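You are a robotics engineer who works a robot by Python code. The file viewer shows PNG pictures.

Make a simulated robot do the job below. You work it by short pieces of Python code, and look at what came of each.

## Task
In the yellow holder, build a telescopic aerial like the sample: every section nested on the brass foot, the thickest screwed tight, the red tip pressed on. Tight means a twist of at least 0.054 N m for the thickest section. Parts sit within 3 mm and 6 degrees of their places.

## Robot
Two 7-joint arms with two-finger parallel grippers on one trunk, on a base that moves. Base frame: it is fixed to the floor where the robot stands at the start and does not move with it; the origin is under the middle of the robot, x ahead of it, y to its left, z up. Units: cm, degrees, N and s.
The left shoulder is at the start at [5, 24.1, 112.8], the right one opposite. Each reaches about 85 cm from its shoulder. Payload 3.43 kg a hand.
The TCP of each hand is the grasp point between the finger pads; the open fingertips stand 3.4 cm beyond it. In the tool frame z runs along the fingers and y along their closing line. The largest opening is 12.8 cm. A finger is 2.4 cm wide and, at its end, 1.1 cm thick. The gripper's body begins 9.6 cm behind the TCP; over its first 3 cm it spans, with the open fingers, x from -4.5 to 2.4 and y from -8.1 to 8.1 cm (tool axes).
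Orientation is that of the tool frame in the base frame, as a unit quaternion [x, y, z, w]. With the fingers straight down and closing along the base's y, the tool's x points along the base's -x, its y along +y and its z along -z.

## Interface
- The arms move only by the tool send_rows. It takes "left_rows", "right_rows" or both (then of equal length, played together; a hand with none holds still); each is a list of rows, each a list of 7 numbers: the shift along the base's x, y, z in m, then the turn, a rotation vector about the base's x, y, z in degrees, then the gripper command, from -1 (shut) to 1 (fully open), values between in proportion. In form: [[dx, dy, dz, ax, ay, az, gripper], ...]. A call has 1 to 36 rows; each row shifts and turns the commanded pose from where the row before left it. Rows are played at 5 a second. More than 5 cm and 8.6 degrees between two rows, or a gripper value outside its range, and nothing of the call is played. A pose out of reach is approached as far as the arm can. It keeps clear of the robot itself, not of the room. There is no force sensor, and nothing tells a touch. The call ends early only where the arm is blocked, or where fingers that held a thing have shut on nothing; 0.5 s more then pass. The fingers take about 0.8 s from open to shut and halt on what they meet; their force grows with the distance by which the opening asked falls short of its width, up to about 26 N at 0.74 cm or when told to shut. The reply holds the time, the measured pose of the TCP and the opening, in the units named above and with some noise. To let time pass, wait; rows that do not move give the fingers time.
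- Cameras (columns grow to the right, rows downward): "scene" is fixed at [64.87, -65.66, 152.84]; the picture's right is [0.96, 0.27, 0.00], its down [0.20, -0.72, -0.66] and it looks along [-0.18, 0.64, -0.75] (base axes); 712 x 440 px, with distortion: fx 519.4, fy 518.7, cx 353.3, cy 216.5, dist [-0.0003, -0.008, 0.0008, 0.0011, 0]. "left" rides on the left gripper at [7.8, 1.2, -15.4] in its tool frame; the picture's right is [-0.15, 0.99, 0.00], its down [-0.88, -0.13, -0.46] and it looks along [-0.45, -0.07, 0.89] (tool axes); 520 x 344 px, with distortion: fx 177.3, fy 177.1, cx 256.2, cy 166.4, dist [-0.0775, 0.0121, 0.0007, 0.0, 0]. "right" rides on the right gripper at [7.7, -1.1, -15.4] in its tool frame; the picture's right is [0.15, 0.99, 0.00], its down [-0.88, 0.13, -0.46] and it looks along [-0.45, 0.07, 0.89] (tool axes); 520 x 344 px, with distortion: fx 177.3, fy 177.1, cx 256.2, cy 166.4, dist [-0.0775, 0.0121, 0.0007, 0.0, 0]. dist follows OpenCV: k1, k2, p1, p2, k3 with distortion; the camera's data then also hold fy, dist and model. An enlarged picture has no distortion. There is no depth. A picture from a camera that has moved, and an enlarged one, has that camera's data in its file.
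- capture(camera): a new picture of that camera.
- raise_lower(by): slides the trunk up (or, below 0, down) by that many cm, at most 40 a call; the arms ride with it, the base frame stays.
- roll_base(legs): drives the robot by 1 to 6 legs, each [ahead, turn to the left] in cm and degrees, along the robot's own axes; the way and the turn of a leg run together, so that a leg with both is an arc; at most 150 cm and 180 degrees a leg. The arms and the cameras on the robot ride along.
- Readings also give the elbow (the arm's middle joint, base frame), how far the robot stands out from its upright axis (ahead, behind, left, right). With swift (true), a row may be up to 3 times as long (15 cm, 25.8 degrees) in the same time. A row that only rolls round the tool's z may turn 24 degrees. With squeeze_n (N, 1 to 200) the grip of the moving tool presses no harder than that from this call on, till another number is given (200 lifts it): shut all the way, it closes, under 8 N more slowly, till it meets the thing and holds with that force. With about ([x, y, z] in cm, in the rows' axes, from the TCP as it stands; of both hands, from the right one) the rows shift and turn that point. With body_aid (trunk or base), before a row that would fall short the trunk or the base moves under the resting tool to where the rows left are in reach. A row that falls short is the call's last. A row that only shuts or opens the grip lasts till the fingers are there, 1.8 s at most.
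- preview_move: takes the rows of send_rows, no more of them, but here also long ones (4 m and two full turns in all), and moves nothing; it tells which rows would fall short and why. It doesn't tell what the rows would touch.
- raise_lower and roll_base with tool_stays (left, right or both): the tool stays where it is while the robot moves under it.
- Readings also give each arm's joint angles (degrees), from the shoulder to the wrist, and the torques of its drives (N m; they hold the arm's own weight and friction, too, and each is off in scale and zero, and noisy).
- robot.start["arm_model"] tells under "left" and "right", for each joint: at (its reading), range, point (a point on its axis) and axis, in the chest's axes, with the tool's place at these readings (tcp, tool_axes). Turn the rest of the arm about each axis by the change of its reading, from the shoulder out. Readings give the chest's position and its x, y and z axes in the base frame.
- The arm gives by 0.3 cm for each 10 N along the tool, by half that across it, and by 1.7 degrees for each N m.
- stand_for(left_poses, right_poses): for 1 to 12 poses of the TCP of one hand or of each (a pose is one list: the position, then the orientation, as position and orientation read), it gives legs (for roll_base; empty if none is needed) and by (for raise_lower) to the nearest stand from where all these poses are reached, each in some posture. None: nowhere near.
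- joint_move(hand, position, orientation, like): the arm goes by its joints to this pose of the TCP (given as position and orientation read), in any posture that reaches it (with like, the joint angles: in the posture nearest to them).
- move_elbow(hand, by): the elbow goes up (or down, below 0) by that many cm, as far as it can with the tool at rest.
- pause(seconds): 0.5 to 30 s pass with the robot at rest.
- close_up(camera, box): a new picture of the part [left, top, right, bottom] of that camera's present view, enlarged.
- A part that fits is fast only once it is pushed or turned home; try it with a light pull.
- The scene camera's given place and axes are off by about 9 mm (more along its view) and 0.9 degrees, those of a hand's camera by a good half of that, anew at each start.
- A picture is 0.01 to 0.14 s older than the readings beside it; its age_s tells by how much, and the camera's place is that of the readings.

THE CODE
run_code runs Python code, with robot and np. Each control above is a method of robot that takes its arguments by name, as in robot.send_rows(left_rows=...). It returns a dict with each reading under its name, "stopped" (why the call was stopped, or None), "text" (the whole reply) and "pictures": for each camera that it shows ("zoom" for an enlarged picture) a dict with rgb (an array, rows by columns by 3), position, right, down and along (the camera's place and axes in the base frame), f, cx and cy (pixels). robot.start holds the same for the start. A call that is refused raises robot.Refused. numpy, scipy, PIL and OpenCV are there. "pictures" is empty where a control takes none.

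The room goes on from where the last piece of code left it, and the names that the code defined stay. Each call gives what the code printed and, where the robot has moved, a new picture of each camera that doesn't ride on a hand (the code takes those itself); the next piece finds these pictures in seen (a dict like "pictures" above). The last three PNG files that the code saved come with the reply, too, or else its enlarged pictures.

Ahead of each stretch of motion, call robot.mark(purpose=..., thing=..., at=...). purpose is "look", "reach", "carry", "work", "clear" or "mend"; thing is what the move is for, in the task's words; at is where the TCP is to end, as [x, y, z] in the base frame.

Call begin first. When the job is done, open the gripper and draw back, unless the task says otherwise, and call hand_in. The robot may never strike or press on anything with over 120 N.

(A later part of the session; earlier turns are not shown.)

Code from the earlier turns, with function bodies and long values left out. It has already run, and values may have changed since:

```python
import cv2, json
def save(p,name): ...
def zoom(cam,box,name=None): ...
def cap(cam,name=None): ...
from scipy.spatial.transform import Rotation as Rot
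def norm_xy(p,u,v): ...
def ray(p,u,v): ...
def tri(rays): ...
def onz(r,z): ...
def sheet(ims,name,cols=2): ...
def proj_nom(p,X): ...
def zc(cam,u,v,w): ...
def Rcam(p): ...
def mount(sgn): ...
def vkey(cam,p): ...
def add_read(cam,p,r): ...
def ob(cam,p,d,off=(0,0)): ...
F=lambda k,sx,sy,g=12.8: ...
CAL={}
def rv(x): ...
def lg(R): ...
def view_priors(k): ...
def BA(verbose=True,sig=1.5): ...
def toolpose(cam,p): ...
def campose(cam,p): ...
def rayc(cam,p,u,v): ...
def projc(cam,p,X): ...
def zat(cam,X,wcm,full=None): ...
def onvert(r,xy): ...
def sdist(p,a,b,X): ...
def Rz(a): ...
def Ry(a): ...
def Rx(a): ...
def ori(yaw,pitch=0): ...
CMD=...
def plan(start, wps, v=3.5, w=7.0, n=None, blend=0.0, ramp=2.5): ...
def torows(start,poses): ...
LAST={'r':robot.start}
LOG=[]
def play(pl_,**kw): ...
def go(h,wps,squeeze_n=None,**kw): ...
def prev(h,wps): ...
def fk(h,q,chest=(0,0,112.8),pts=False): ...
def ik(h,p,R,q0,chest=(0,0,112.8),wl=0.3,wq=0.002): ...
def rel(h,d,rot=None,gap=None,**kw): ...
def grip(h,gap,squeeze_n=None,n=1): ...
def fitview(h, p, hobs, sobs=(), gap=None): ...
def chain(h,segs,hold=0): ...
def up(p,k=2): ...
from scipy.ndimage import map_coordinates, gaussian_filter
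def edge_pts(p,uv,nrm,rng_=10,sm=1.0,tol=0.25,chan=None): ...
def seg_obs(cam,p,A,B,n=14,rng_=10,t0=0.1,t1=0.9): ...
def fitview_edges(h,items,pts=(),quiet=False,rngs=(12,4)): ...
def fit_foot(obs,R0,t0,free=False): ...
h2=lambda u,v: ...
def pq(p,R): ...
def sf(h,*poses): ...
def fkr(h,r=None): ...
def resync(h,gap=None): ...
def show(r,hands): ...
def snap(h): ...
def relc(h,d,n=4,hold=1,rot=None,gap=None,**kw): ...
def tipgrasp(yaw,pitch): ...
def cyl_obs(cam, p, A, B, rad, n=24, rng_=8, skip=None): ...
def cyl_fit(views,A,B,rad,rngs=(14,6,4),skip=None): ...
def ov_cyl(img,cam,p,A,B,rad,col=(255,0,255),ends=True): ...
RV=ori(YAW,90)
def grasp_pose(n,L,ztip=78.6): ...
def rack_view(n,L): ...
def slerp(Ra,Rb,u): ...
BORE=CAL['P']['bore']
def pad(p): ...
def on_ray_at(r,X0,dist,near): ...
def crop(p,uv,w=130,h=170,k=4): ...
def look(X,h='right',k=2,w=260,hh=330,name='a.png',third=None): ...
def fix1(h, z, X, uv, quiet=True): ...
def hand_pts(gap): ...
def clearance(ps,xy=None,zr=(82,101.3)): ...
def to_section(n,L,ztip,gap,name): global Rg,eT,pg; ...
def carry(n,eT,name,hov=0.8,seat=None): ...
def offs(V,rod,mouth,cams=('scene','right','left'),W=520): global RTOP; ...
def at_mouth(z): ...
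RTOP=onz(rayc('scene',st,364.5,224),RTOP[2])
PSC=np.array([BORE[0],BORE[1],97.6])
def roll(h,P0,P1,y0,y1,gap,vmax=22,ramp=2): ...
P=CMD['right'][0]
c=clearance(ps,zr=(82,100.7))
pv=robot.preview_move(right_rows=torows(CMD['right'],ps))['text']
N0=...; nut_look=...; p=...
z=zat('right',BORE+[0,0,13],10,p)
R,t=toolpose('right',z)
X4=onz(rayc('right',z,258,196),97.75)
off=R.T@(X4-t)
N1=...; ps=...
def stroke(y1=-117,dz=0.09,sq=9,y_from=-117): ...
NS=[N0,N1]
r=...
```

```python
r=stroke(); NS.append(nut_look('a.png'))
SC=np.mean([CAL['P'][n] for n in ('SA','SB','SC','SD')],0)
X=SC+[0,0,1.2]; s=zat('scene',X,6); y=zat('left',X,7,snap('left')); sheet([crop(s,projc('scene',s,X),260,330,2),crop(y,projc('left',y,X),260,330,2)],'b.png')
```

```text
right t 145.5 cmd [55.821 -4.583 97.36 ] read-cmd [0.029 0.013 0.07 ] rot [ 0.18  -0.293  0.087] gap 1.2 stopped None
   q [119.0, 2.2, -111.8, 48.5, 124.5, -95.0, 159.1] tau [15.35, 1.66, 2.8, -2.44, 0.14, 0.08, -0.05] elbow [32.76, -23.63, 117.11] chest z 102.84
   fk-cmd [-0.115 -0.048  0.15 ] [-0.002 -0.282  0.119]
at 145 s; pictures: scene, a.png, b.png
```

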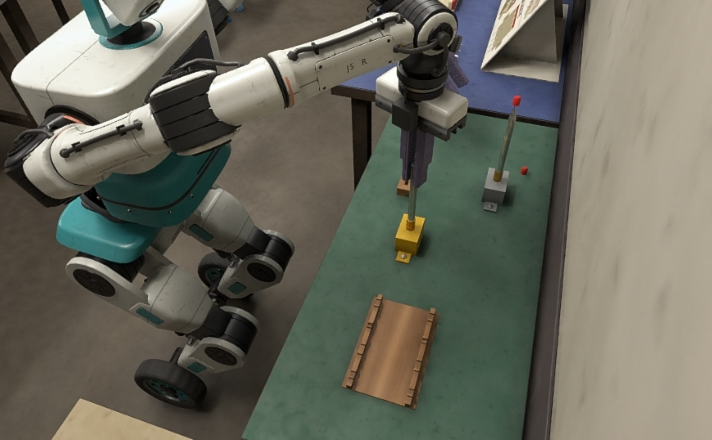

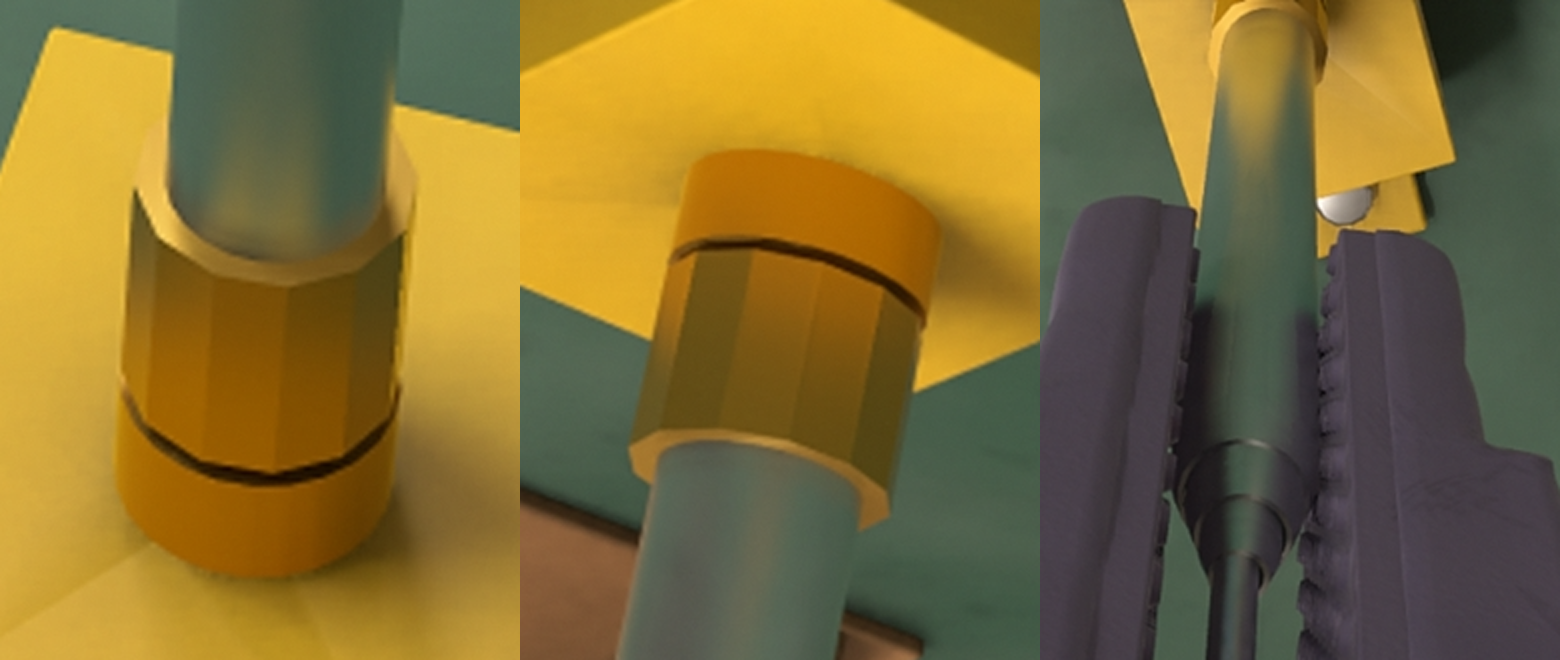

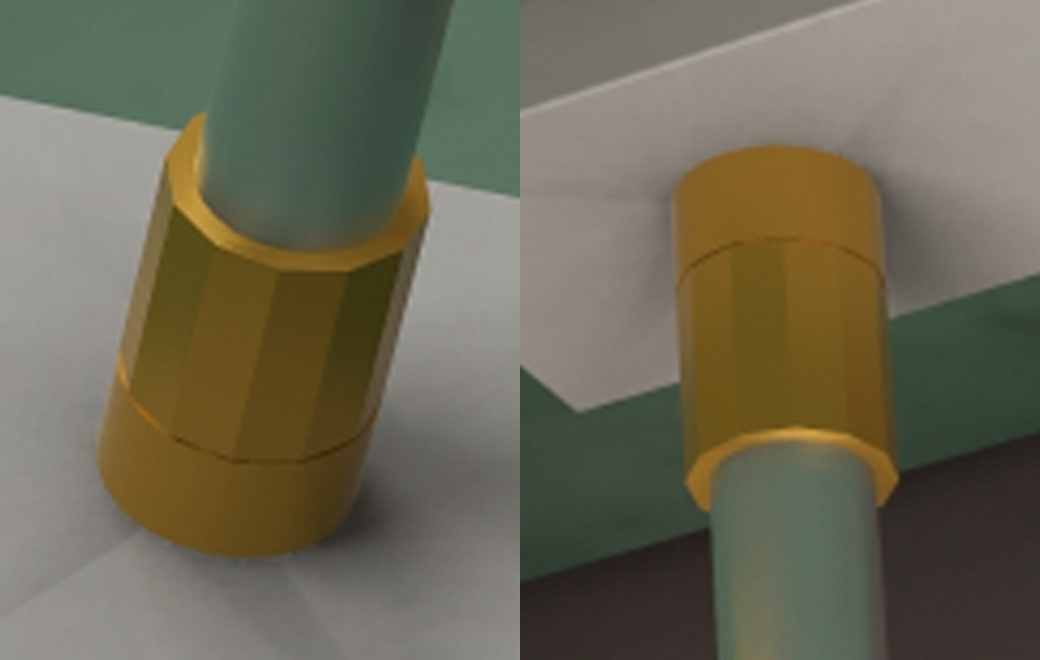

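```python
r=stroke(); NS.append(nut_look('a.png'))
t7=[rr['right_joint torques'][6] for c,rr in LOG]; print(np.mean(t7),np.std(t7))
```

```text
right t 155.1 cmd [55.821 -4.583 97.36 ] read-cmd [0.009 0.053 0.03 ] rot [-0.038 -0.157  0.027] gap 1.2 stopped None
   q [118.9, 1.7, -111.8, 47.9, 124.5, -95.3, 159.0] tau [16.5, 1.36, 3.37, -3.37, 0.11, -0.01, -0.06] elbow [32.58, -23.47, 117.03] chest z 102.87
   fk-cmd [-0.108  0.125  0.185] [-0.182 -0.182  0.165]
-0.07305084745762709 0.02579280134023311
at 155 s; pictures: scene, a.png
```

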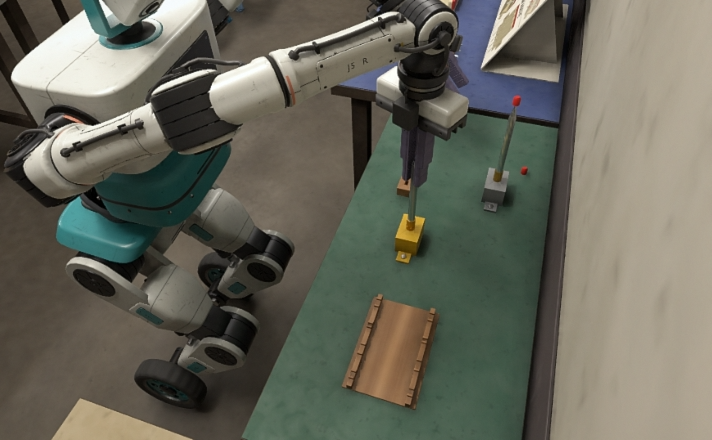

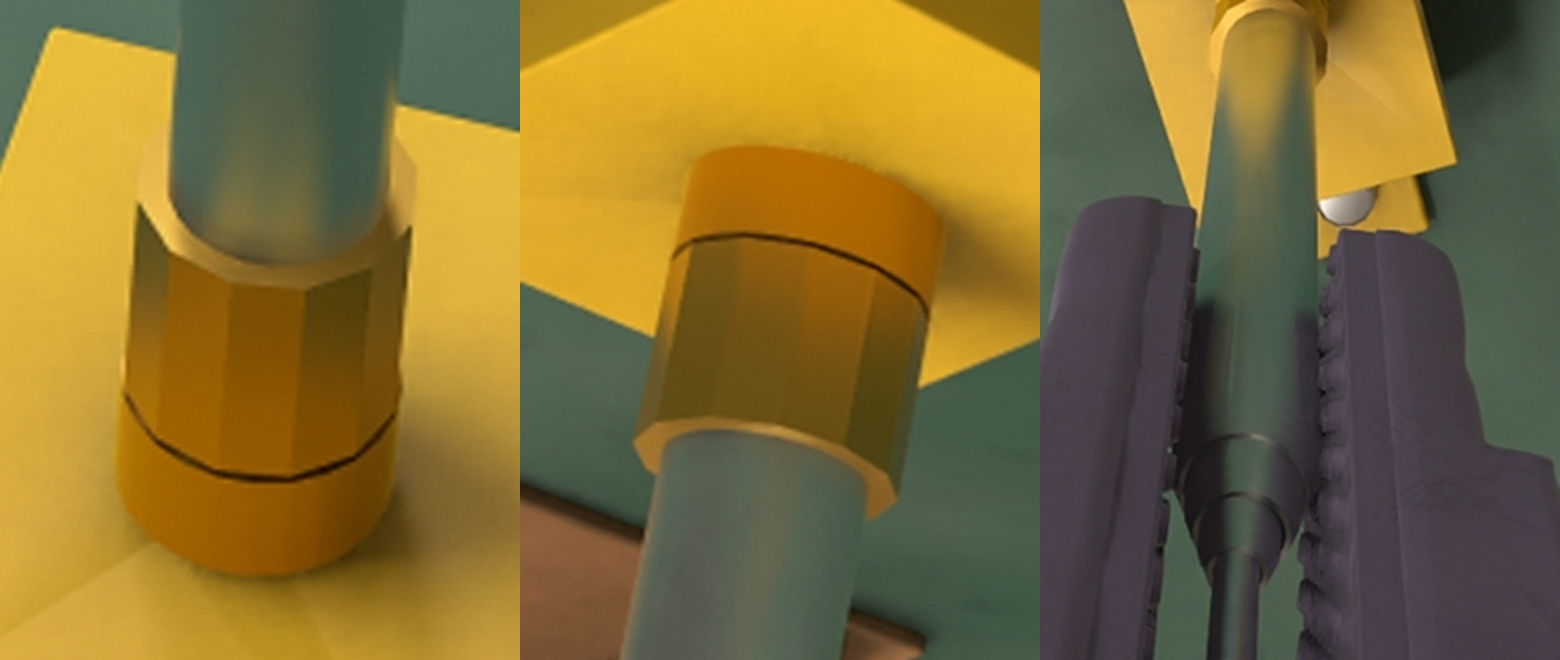

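```python
r=stroke(y1=83,dz=0.06,sq=10); NS.append(nut_look('a.png')); YW=83
def facet_angle():
    X=BORE+[0,0,-0.2]; s=zat('scene',X,6); img=gaussian_filter(s['rgb'].astype(float),(0.7,0.7,0))
    R,c=campose('scene',s); a0=np.arctan2(c[1]-X[1],c[0]-X[0]); th=np.radians(np.arange(-60,60.01,0.5)); prof=0
    for dz in np.linspace(-0.5,0.5,11):
        uv=projc('scene',s,[X+[0.77*np.cos(a0+t),0.77*np.sin(a0+t),dz] for t in th]); prof=prof+np.stack([map_coordinates(img[...,k],[uv[:,1],uv[:,0]],order=1) for k in range(3)],1)
    g=np.linalg.norm(np.gradient(prof,axis=0),axis=1); ph=np.degrees(np.angle((g**2*np.exp(12j*th)).sum()))/12; return round(-ph%30,1)
print(facet_angle())
```

```text
right t 162.4 cmd [55.821 -4.583 97.39 ] read-cmd [0.009 0.013 0.01 ] rot [ 0.152 -0.172  0.353] gap 1.23 stopped None
   q [111.4, 3.8, -93.9, 48.3, 107.7, -102.1, -37.6] tau [16.41, 1.39, 3.99, -1.84, -0.04, 0.01, -0.05] elbow [34.11, -24.19, 113.89] chest z 102.87
   fk-cmd [-0.069 -0.014  0.084] [ 0.096 -0.185  0.277]
14.8
at 162 s; pictures: scene, a.png
```

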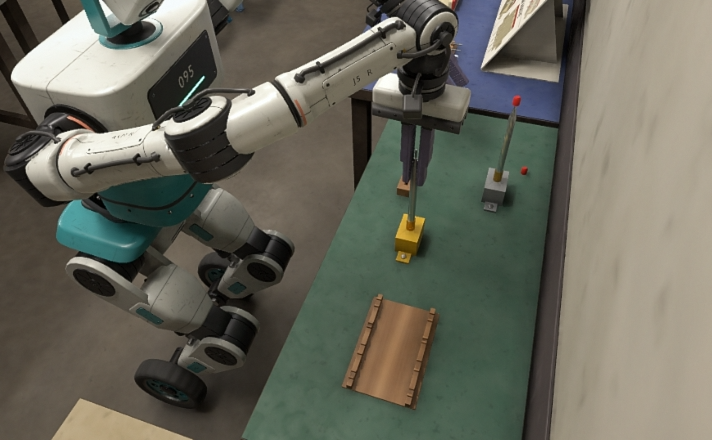

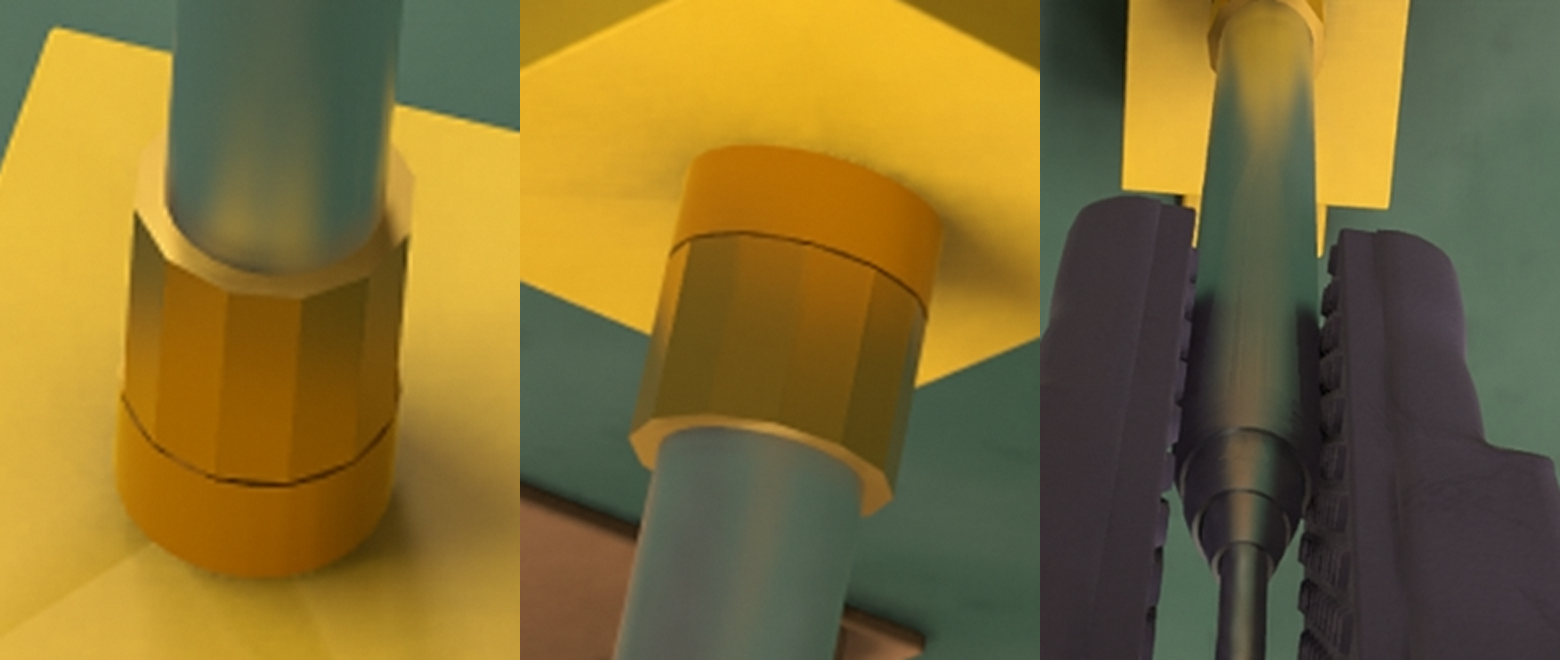

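```python
def turn(d,sq=None,n=2):
    global YW
    P=CMD['right'][0]; ps=[[P,ori(YW-d*(i+1)/n),0] for i in range(n)]; YW-=d
    rows=torows(CMD['right'],ps); r=robot.send_rows(right_rows=rows,**({'squeeze_n':sq} if sq else {})); CMD['right']=list(ps[-1]); LAST['r']=r
    return r
fa=facet_angle()
for i in range(6):
    r=turn(20); f2=facet_angle(); moved=(f2-fa+4)%30-4; fa=f2; tw=r['right_joint torques'][6]+0.073
    print('yaw',YW,'nut moved',round(moved,1),'twist',round(tw,3),r['right_joint torques'],r['right_finger_gap'],r['stopped'])
    if moved<12 or tw>0.09 or r['stopped']: break
NS.append(nut_look('a.png'))
```

```text
yaw 63 nut moved 18.3 twist 0.043 [17.54, 1.79, 4.22, -1.7, 0.01, 0.13, -0.03] 1.23 None
yaw 43 nut moved 22.8 twist 0.073 [16.36, 1.32, 3.77, -2.14, 0.05, -0.07, 0.0] 1.24 None
yaw 23 nut moved -1.9 twist -0.017 [16.3, 1.27, 3.88, -2.03, 0.27, -0.18, -0.09] 1.23 None
at 165 s; pictures: scene, a.png
```

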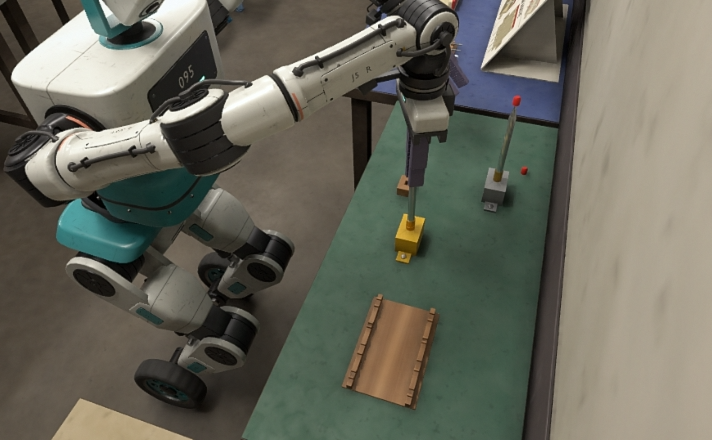

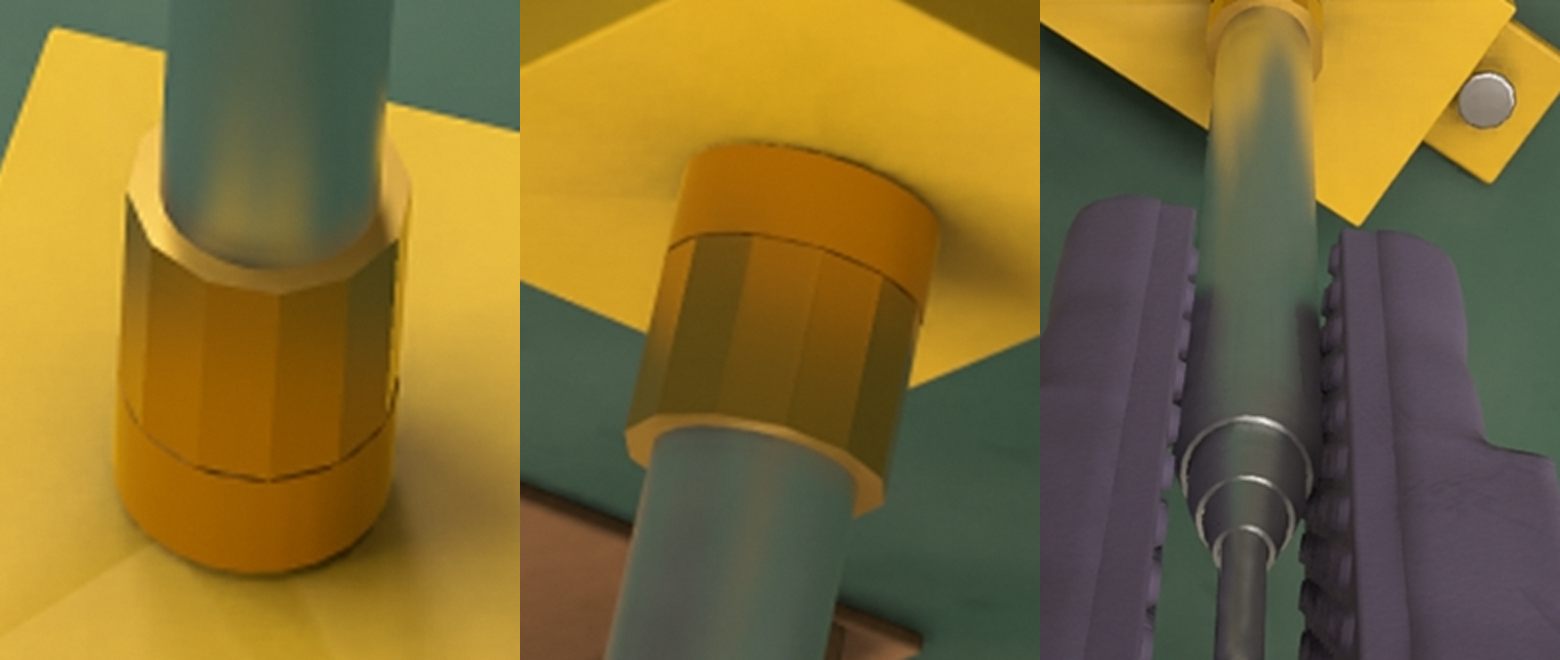

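```python
def jac(h,q):
    a,B=fk(h,q); J=np.zeros((6,7))
    for i in range(7):
        d=np.zeros(7); d[i]=0.01; a2,B2=fk(h,np.array(q)+d); J[:3,i]=(a2-a)/100/np.radians(0.01); J[3:,i]=Rot.from_matrix(B2@B.T).as_rotvec()/np.radians(0.01)
    return J
def force(h,r,tau0,ez=0.0):
    J=jac(h,r[h+'_joint angles']); B=fk(h,r[h+'_joint angles'])[1]; Jv=J[:3]+np.cross(J[3:].T,B[:,2]*ez/100).T
    w=1/np.array([0.4,0.5,0.15,0.2,0.08,0.08,0.05]); return np.linalg.lstsq(Jv.T*w[:,None],(np.array(r[h+'_joint torques'])-tau0)*w,rcond=None)[0]
tau0=np.array(LAST['r']['right_joint torques']); GB=[225,140,280,190]; ga=zoom('right',GB)
robot.mark(purpose='work',thing='thickest section',at=[float(x) for x in CMD['right'][0]-[0,0,0.45]])
r=relc('right',[0,0,-0.45],n=3,hold=0); print('force on aerial',force('right',r,tau0,2)); gb=zoom('right',GB)
sheet([ga,gb],'b.png'); NS.append(nut_look('a.png'))
```

```text
right t 165.5 cmd [55.821 -4.583 96.94 ] read-cmd [-0.071  0.013  0.45 ] rot [ 0.046 -0.224  0.181] gap 1.22 stopped None
   q [113.6, 3.7, -98.9, 48.4, 112.5, -100.1, 21.8] tau [13.17, 1.31, 2.99, -1.12, 0.1, 0.0, -0.04] elbow [33.78, -24.01, 114.91] chest z 102.8
   fk-cmd [-0.126 -0.108  0.526] [ 0.141 -0.108  0.091]
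force on aerial [ 0.716  0.355 -5.525]
at 166 s; pictures: scene, b.png, a.png
```

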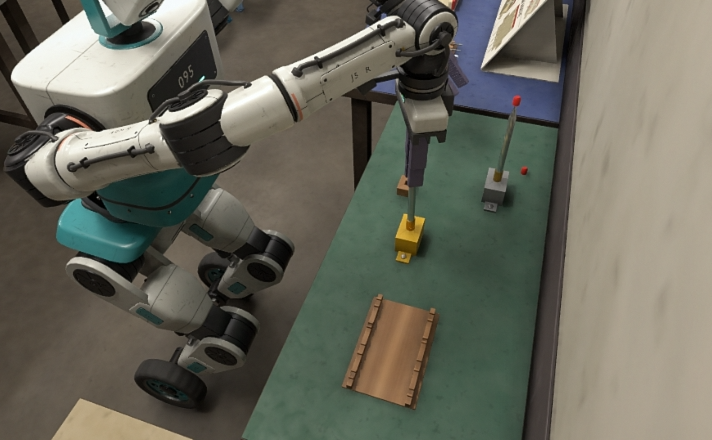

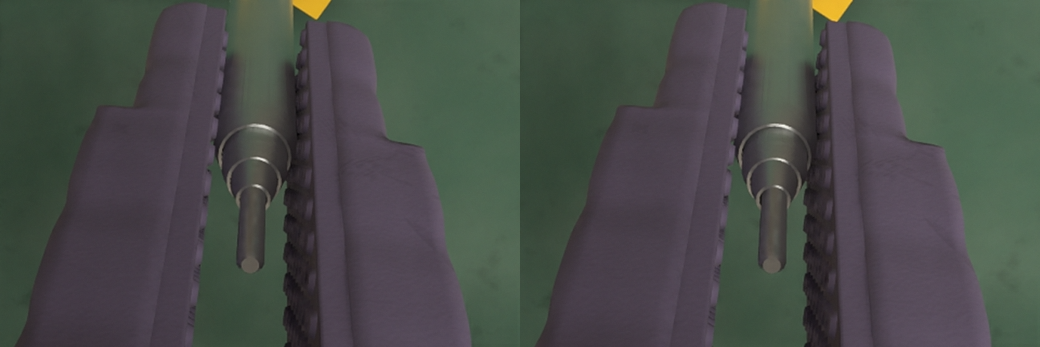

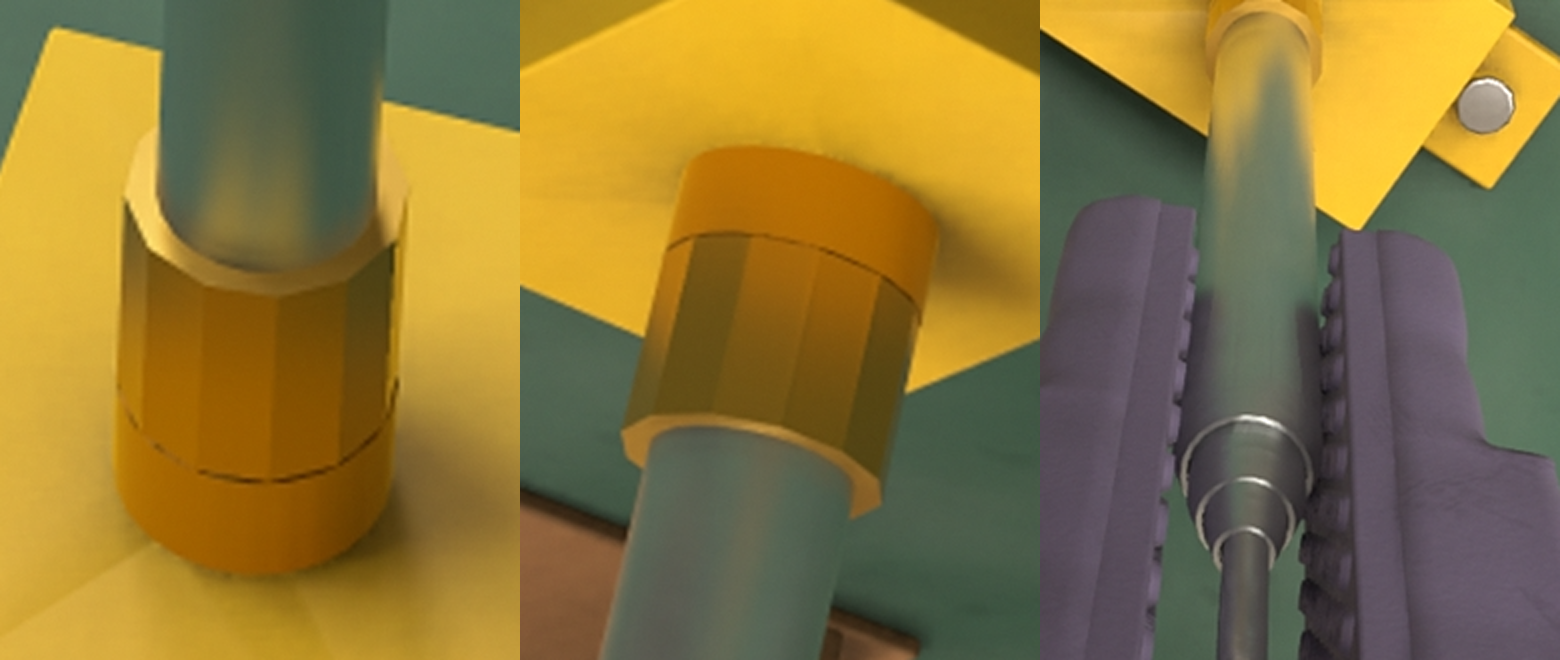

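```python
r=relc('right',[0,0,-0.65],n=3,hold=0); print('force on aerial',force('right',r,tau0,2)); gc=zoom('right',GB)
sheet([ga,gc],'b.png'); print(facet_angle(),fa)
```

```text
right t 166.3 cmd [55.821 -4.583 96.29 ] read-cmd [-0.231 -0.097  0.56 ] rot [-0.089 -0.135  0.069] gap 1.22 stopped None
   q [113.1, 3.9, -98.9, 49.3, 112.1, -99.6, 22.3] tau [11.87, 0.35, 2.51, -0.78, 0.26, 0.1, -0.06] elbow [33.76, -24.33, 114.65] chest z 102.79
   fk-cmd [-0.175 -0.021  0.58 ] [-0.045 -0.101  0.158]
force on aerial [ 0.575  1.049 -8.349]
23.4 24.0
at 166 s; pictures: scene, b.png
```

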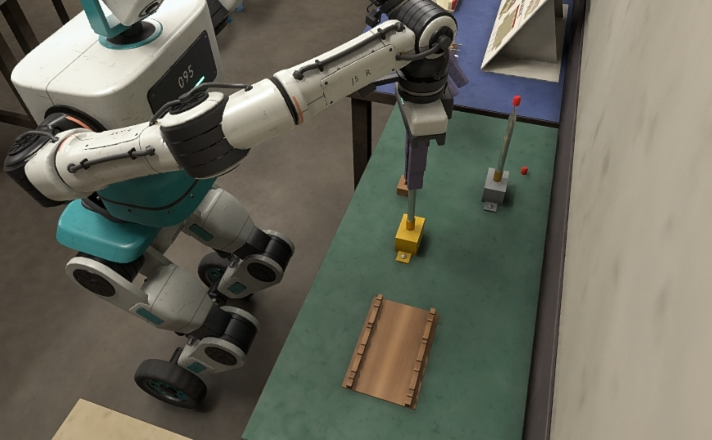

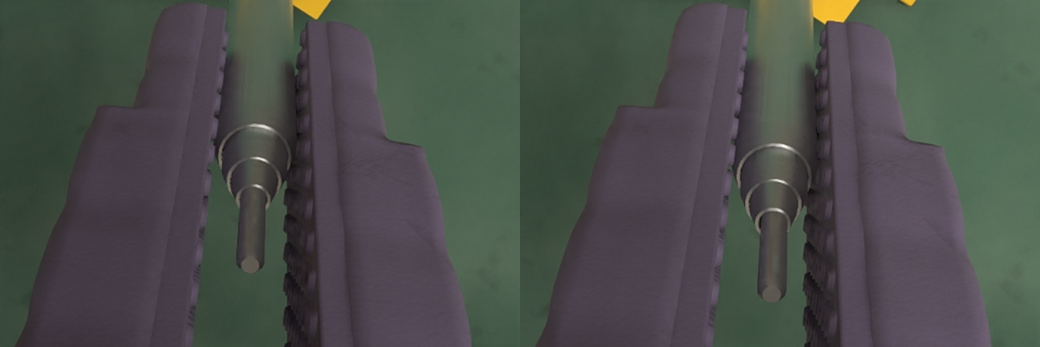

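```python
P=CMD['right'][0]+[0.05,0,0.45]
robot.mark(purpose='work',thing='thickest section',at=[float(x) for x in P])
r=play({'right':plan(CMD['right'],[(P,)],n=2)+[[P,CMD['right'][1],0]]},squeeze_n=20); print('force',force('right',r,tau0,2))
fa=facet_angle()
for i in range(4):
    r=turn(14); f2=facet_angle(); moved=(f2-fa+6)%30-6; fa=f2; tw=r['right_joint torques'][6]+0.073
    print('yaw',YW,'nut moved',round(moved,1),'twist',round(tw,3),r['right_joint torques'],r['right_finger_gap'],r['stopped'])
    if moved<7 or r['stopped']: break
NS.append(nut_look('a.png'))
```

```text
right t 167.0 cmd [55.871 -4.583 96.74 ] read-cmd [-0.241 -0.077  0.1  ] rot [-0.089 -0.135  0.069] gap 1.14 stopped None
   q [113.1, 3.9, -98.9, 49.3, 112.0, -99.7, 22.4] tau [16.05, 1.76, 3.89, -1.99, 0.03, -0.05, -0.12] elbow [34.07, -24.26, 114.55] chest z 102.77
   fk-cmd [-0.185 -0.078  0.11 ] [-0.186 -0.101  0.041]
force [ 0.881 -0.121 -0.145]
yaw 9 nut moved 4.2 twist 0.053 [16.0, 1.0, 3.94, -2.2, 0.11, -0.17, -0.02] 1.14 None
at 168 s; pictures: scene, a.png
```

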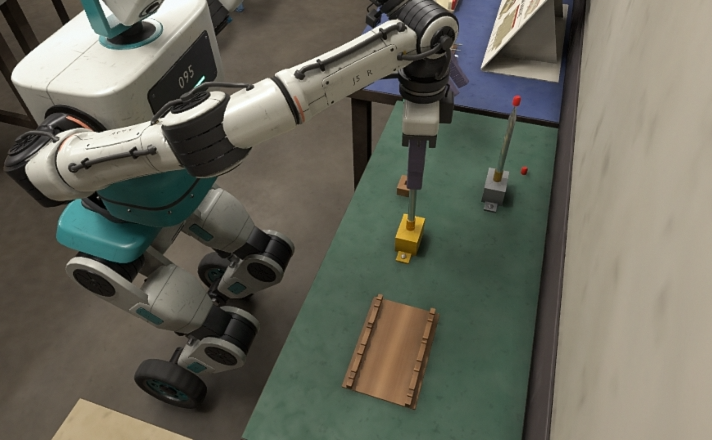

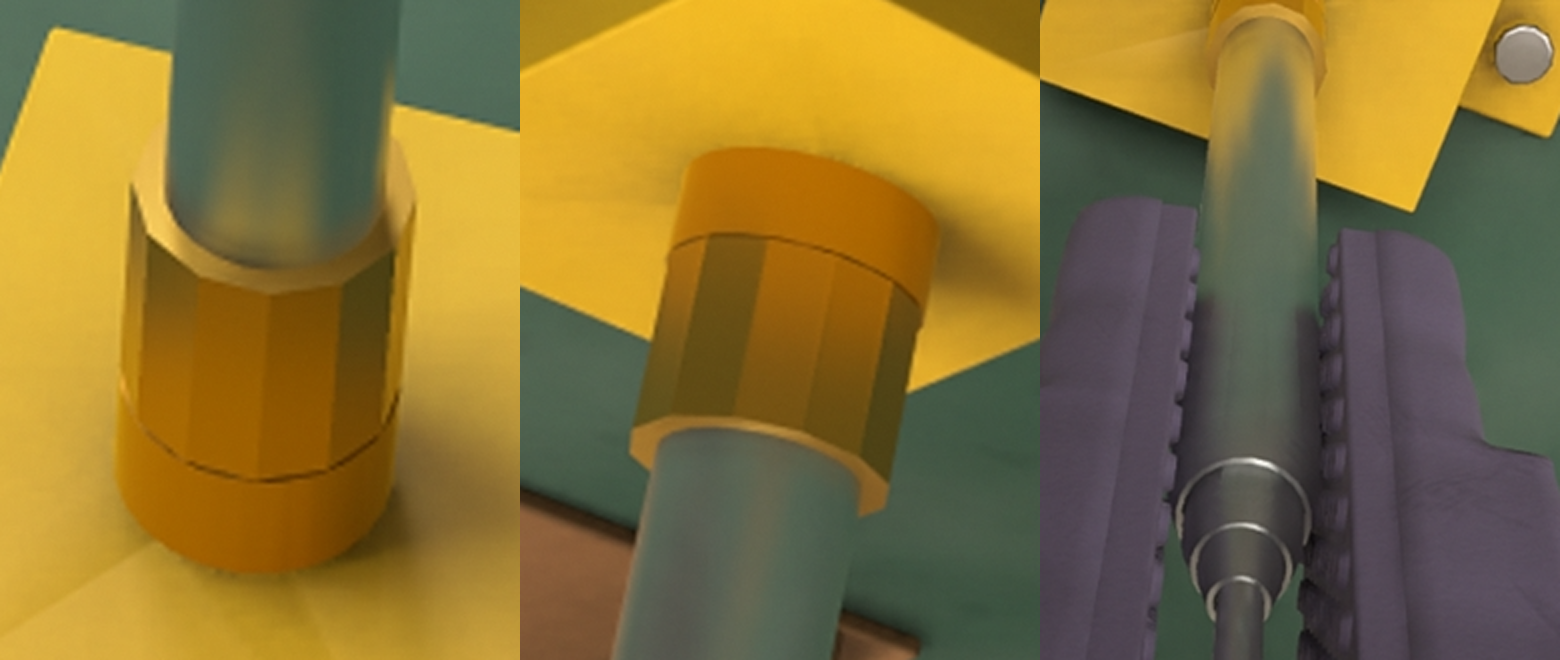

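```python
r=turn(16,sq=22,n=4); f2=facet_angle(); moved=(f2-fa+6)%30-6; fa=f2; tw=r['right_joint torques'][6]+0.073
print('yaw',YW,'nut moved',round(moved,1),'twist',round(tw,3),r['right_joint torques'],r['right_finger_gap'],r['stopped'],force('right',r,tau0,2))
NS.append(nut_look('a.png'))
```

```text
yaw -7 nut moved 8.9 twist 0.193 [16.06, 1.03, 3.81, -2.54, 0.08, -0.14, 0.12] 1.16 None [ 0.719 -0.36   0.151]
at 169 s; pictures: scene, a.png
```

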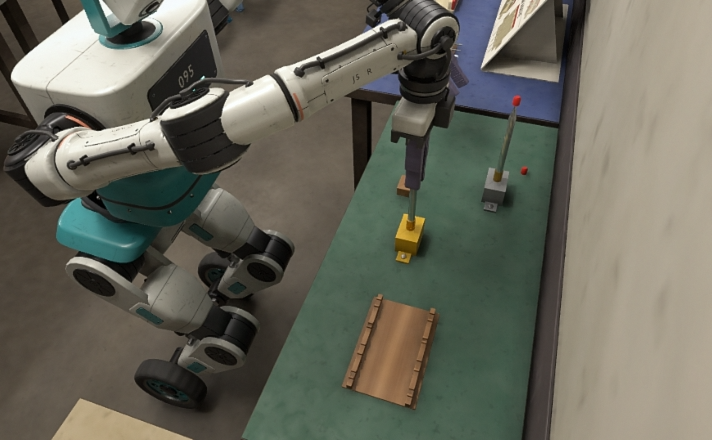

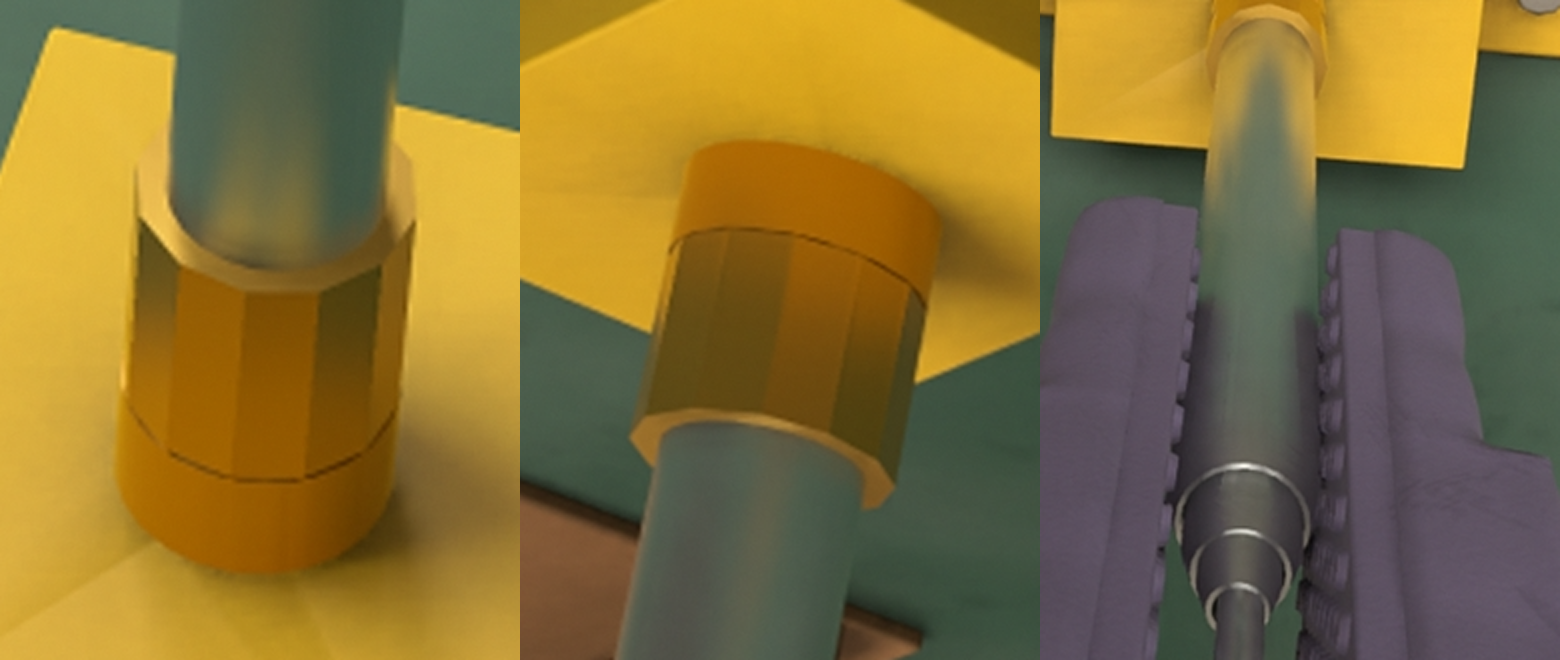

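```python
P=CMD['right'][0]; R0=CMD['right'][1]; PR=np.array([44,-21,104.])
st0=[P,R0,4.5]
ps=[st0]+plan(st0,[(P+[0,0,10],),(PR,ori(50,80))],v=2.6,w=7,blend=1.2,ramp=4)
c=clearance(ps,zr=(82,100.7)); pv=robot.preview_move(right_rows=torows(CMD['right'],ps))['text']; print(len(ps),pv,c)
if not pv.startswith('every'):
    ps=[st0]+plan(st0,[(P+5*R0[:,0]+[0,0,2],),(PR,ori(50,80))],v=2.6,w=7,blend=1.0,ramp=4)
    c=clearance(ps,zr=(82,100.7)); pv=robot.preview_move(right_rows=torows(CMD['right'],ps))['text']; print(len(ps),pv,c)
if pv.startswith('every') and c.min()>1.8:
    robot.mark(purpose='clear',thing='thickest section',at=[float(x) for x in PR])
    r=play({'right':ps},squeeze_n=200)
    V=look(BORE+[0,0,15.5],third='left'); NS.append(nut_look('b.png')); print(facet_angle(),fa)
    pl_=snap('left'); zt2=zat('scene',CAL['P']['tiptop']-[0,0,0.7],6); lt2=zat('left',CAL['P']['tiptop']-[0,0,0.7],7,pl_); sheet([zt2,lt2],'c.png')
```

```text
23 every row is in reach [ 2.2  2.2  2.2  2.2  2.2  2.2  2.6  2.8  2.7  3.   3.5  4.4  5.4  6.7  8.   9.4 10.9 12.4 14.  15.3 16.3 16.9 17.1]
right t 174.5 cmd [ 44. -21. 104.] read-cmd [ 0.03 -0.15 -0.08] rot [-0.259 -0.007 -0.02 ] gap 4.53 stopped None
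   q [108.1, 95.0, -95.3, 131.6, 128.7, -24.1, -31.5] tau [5.74, -3.16, 5.39, -1.03, 0.31, 0.85, -0.12] elbow [4.75, -55.39, 102.25] chest z 102.82
   fk-cmd [-0.115 -0.037  0.021] [-0.253 -0.074 -0.161]
0.7 5.9
at 174 s; pictures: scene, a.png, b.png, c.png
```

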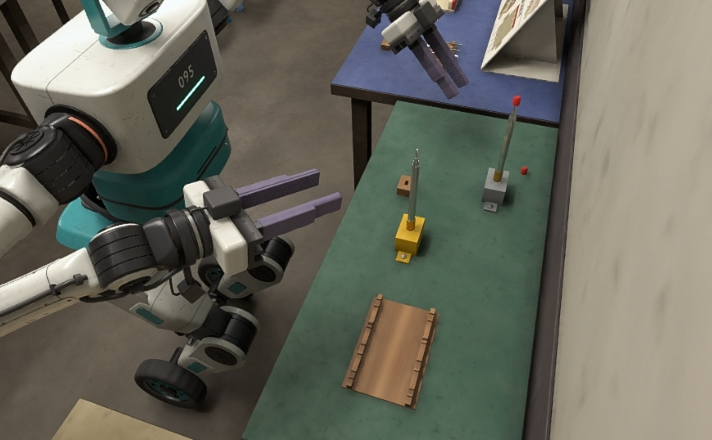

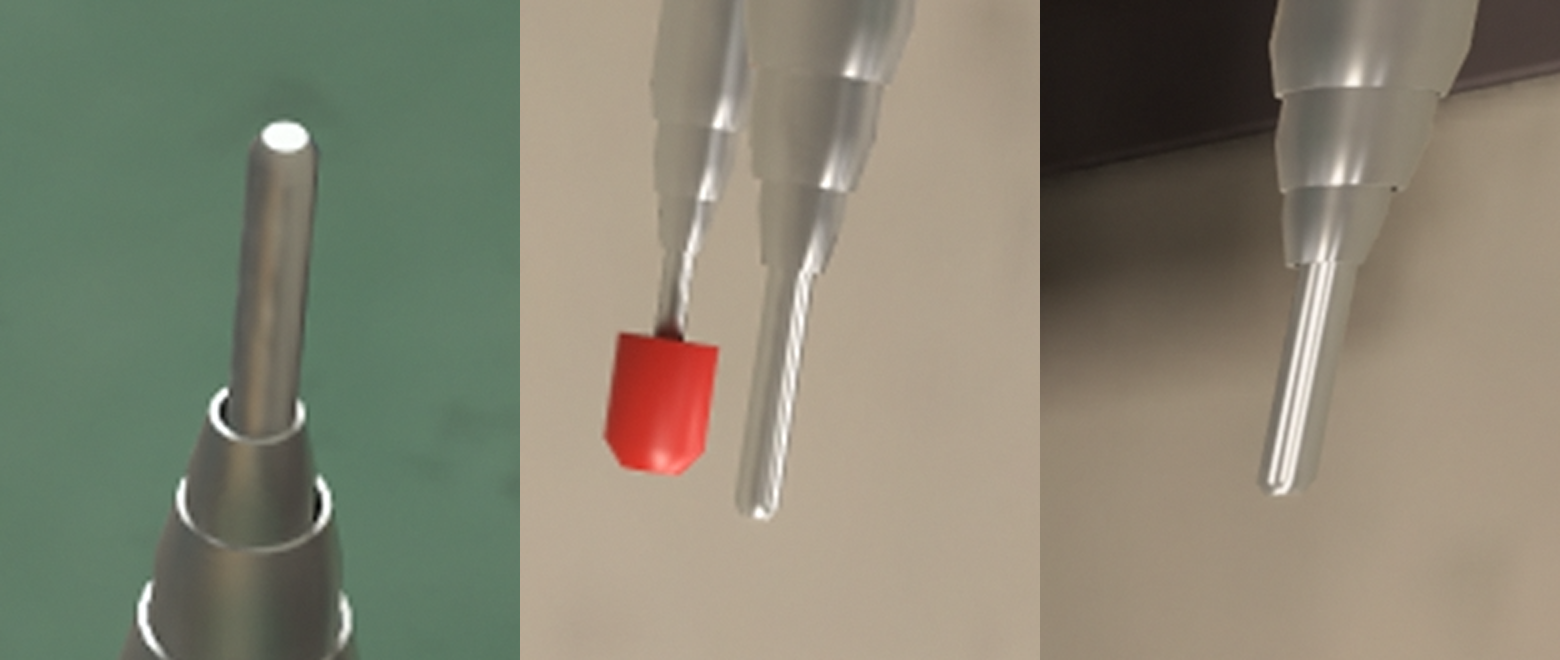

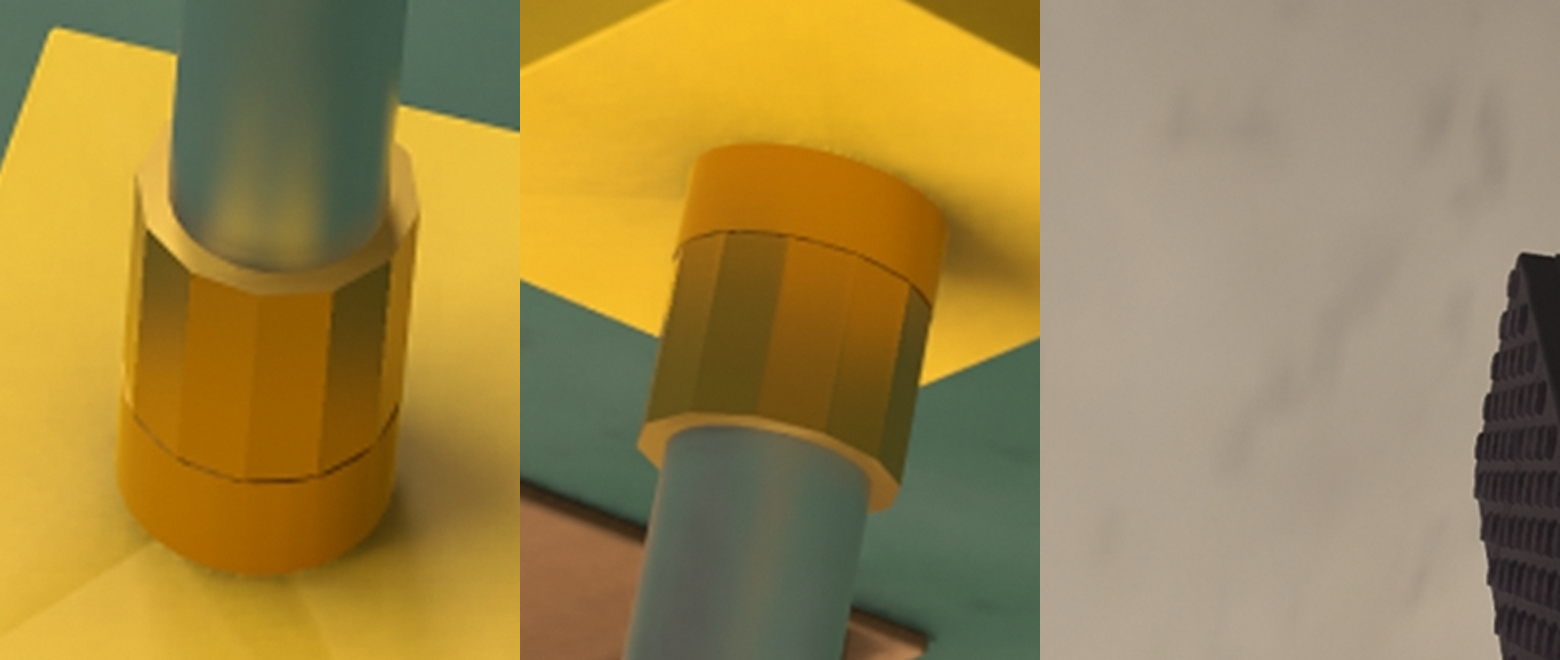

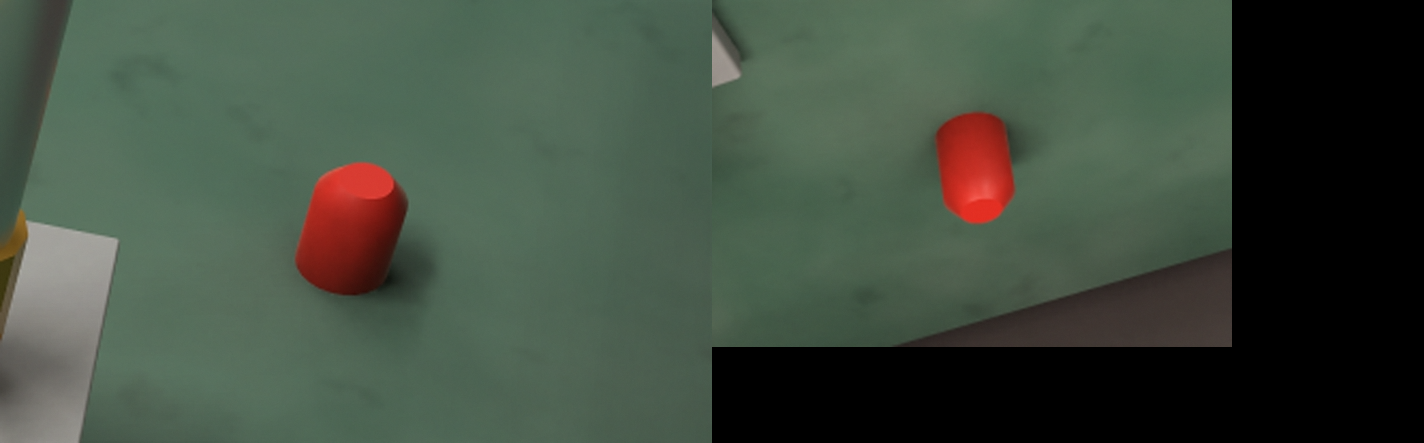

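```python
RTOP=onz(rayc('scene',V[0],286,137),RTOP[2]); print('rod top',RTOP)
TIP=np.r_[CAL['P']['tiptop'][:2],78.03]; print(TIP,tri([rayc('scene',zt2,367,181),rayc('left',lt2,982-712,210.5)]),onz(rayc('scene',zt2,344,259),78.03))
def tipgrasp(yaw,pitch):
    R=ori(yaw,pitch); corner=np.array([1.2,0,3.41]); hd=Rz(yaw)@[1,0,0]
    return TIP+[0,0,0.15]-0.05*hd-R@corner,R
pt,Rt=tipgrasp(-18,45)
ps=chain('left',[([(pt+[-2.5,0.8,4],Rt,3.0),(pt+[0,0,0.7],)],dict(v=2.4,blend=1.2,ramp=4))],hold=1)
c=clearance(ps+[[pt,Rt,3.0]],xy=SC[:2],zr=(82,101.3)); pv=robot.preview_move(left_rows=torows(CMD['left'],ps+[[pt,Rt,3.0]]))['text']; print(len(ps),pv,c)
if pv.startswith('every') and c.min()>2.5:
    robot.mark(purpose='reach',thing='red tip',at=[float(x) for x in pt])
    r=play({'left':ps},squeeze_n=200)
    V=look(TIP+[0,0,0.8],h='left',w=400,hh=330)
```

```text
rod top [ 55.876  -4.653 100.623]
[75.069 19.333 78.03 ] (array([75.088, 19.399, 79.481]), [0.03197560661149959, 0.03197560661148599]) [75.076 19.409 78.03 ]
15 every row is in reach [12.1 11.5 10.6  9.3  8.   6.9  6.   5.6  5.7  5.7  5.4  4.5  4.   3.8  3.8  3.8]
left t 177.7 cmd [73.535 19.832 82.14 ] read-cmd [ 0.075  0.148 -0.11 ] rot [ 0.002 -0.026 -0.064] gap 3.22 stopped None
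   q [100.2, 31.4, -117.4, 68.0, -92.7, 30.6, -152.9] tau [14.15, 0.68, 6.58, -2.27, -0.33, -0.38, 0.14] elbow [32.02, 38.97, 106.84] chest z 102.82
   fk-cmd [-0.117  0.17  -0.119] [-0.038 -0.036  0.032]
at 178 s; pictures: scene
```

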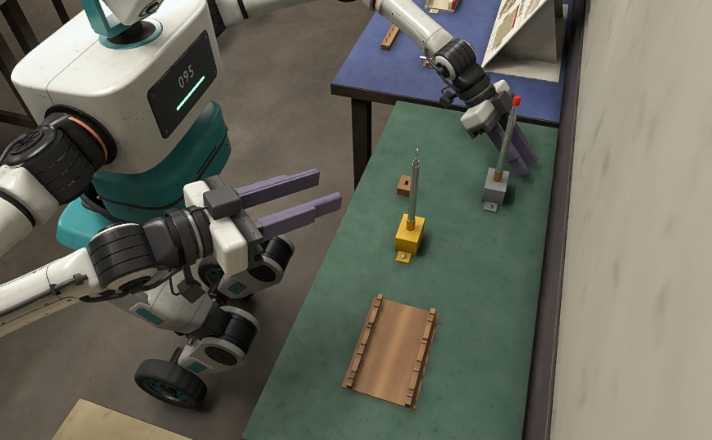

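```python
pl_=snap('left'); a=zat('scene',TIP+[0,0,0.8],8); b=zat('left',TIP+[0,0,0.8],7,pl_); c_=zat('left',SC,12,pl_); sheet([a,b,pl_,c_],'a.png')
```

```text
at 178 s; pictures: a.png
```

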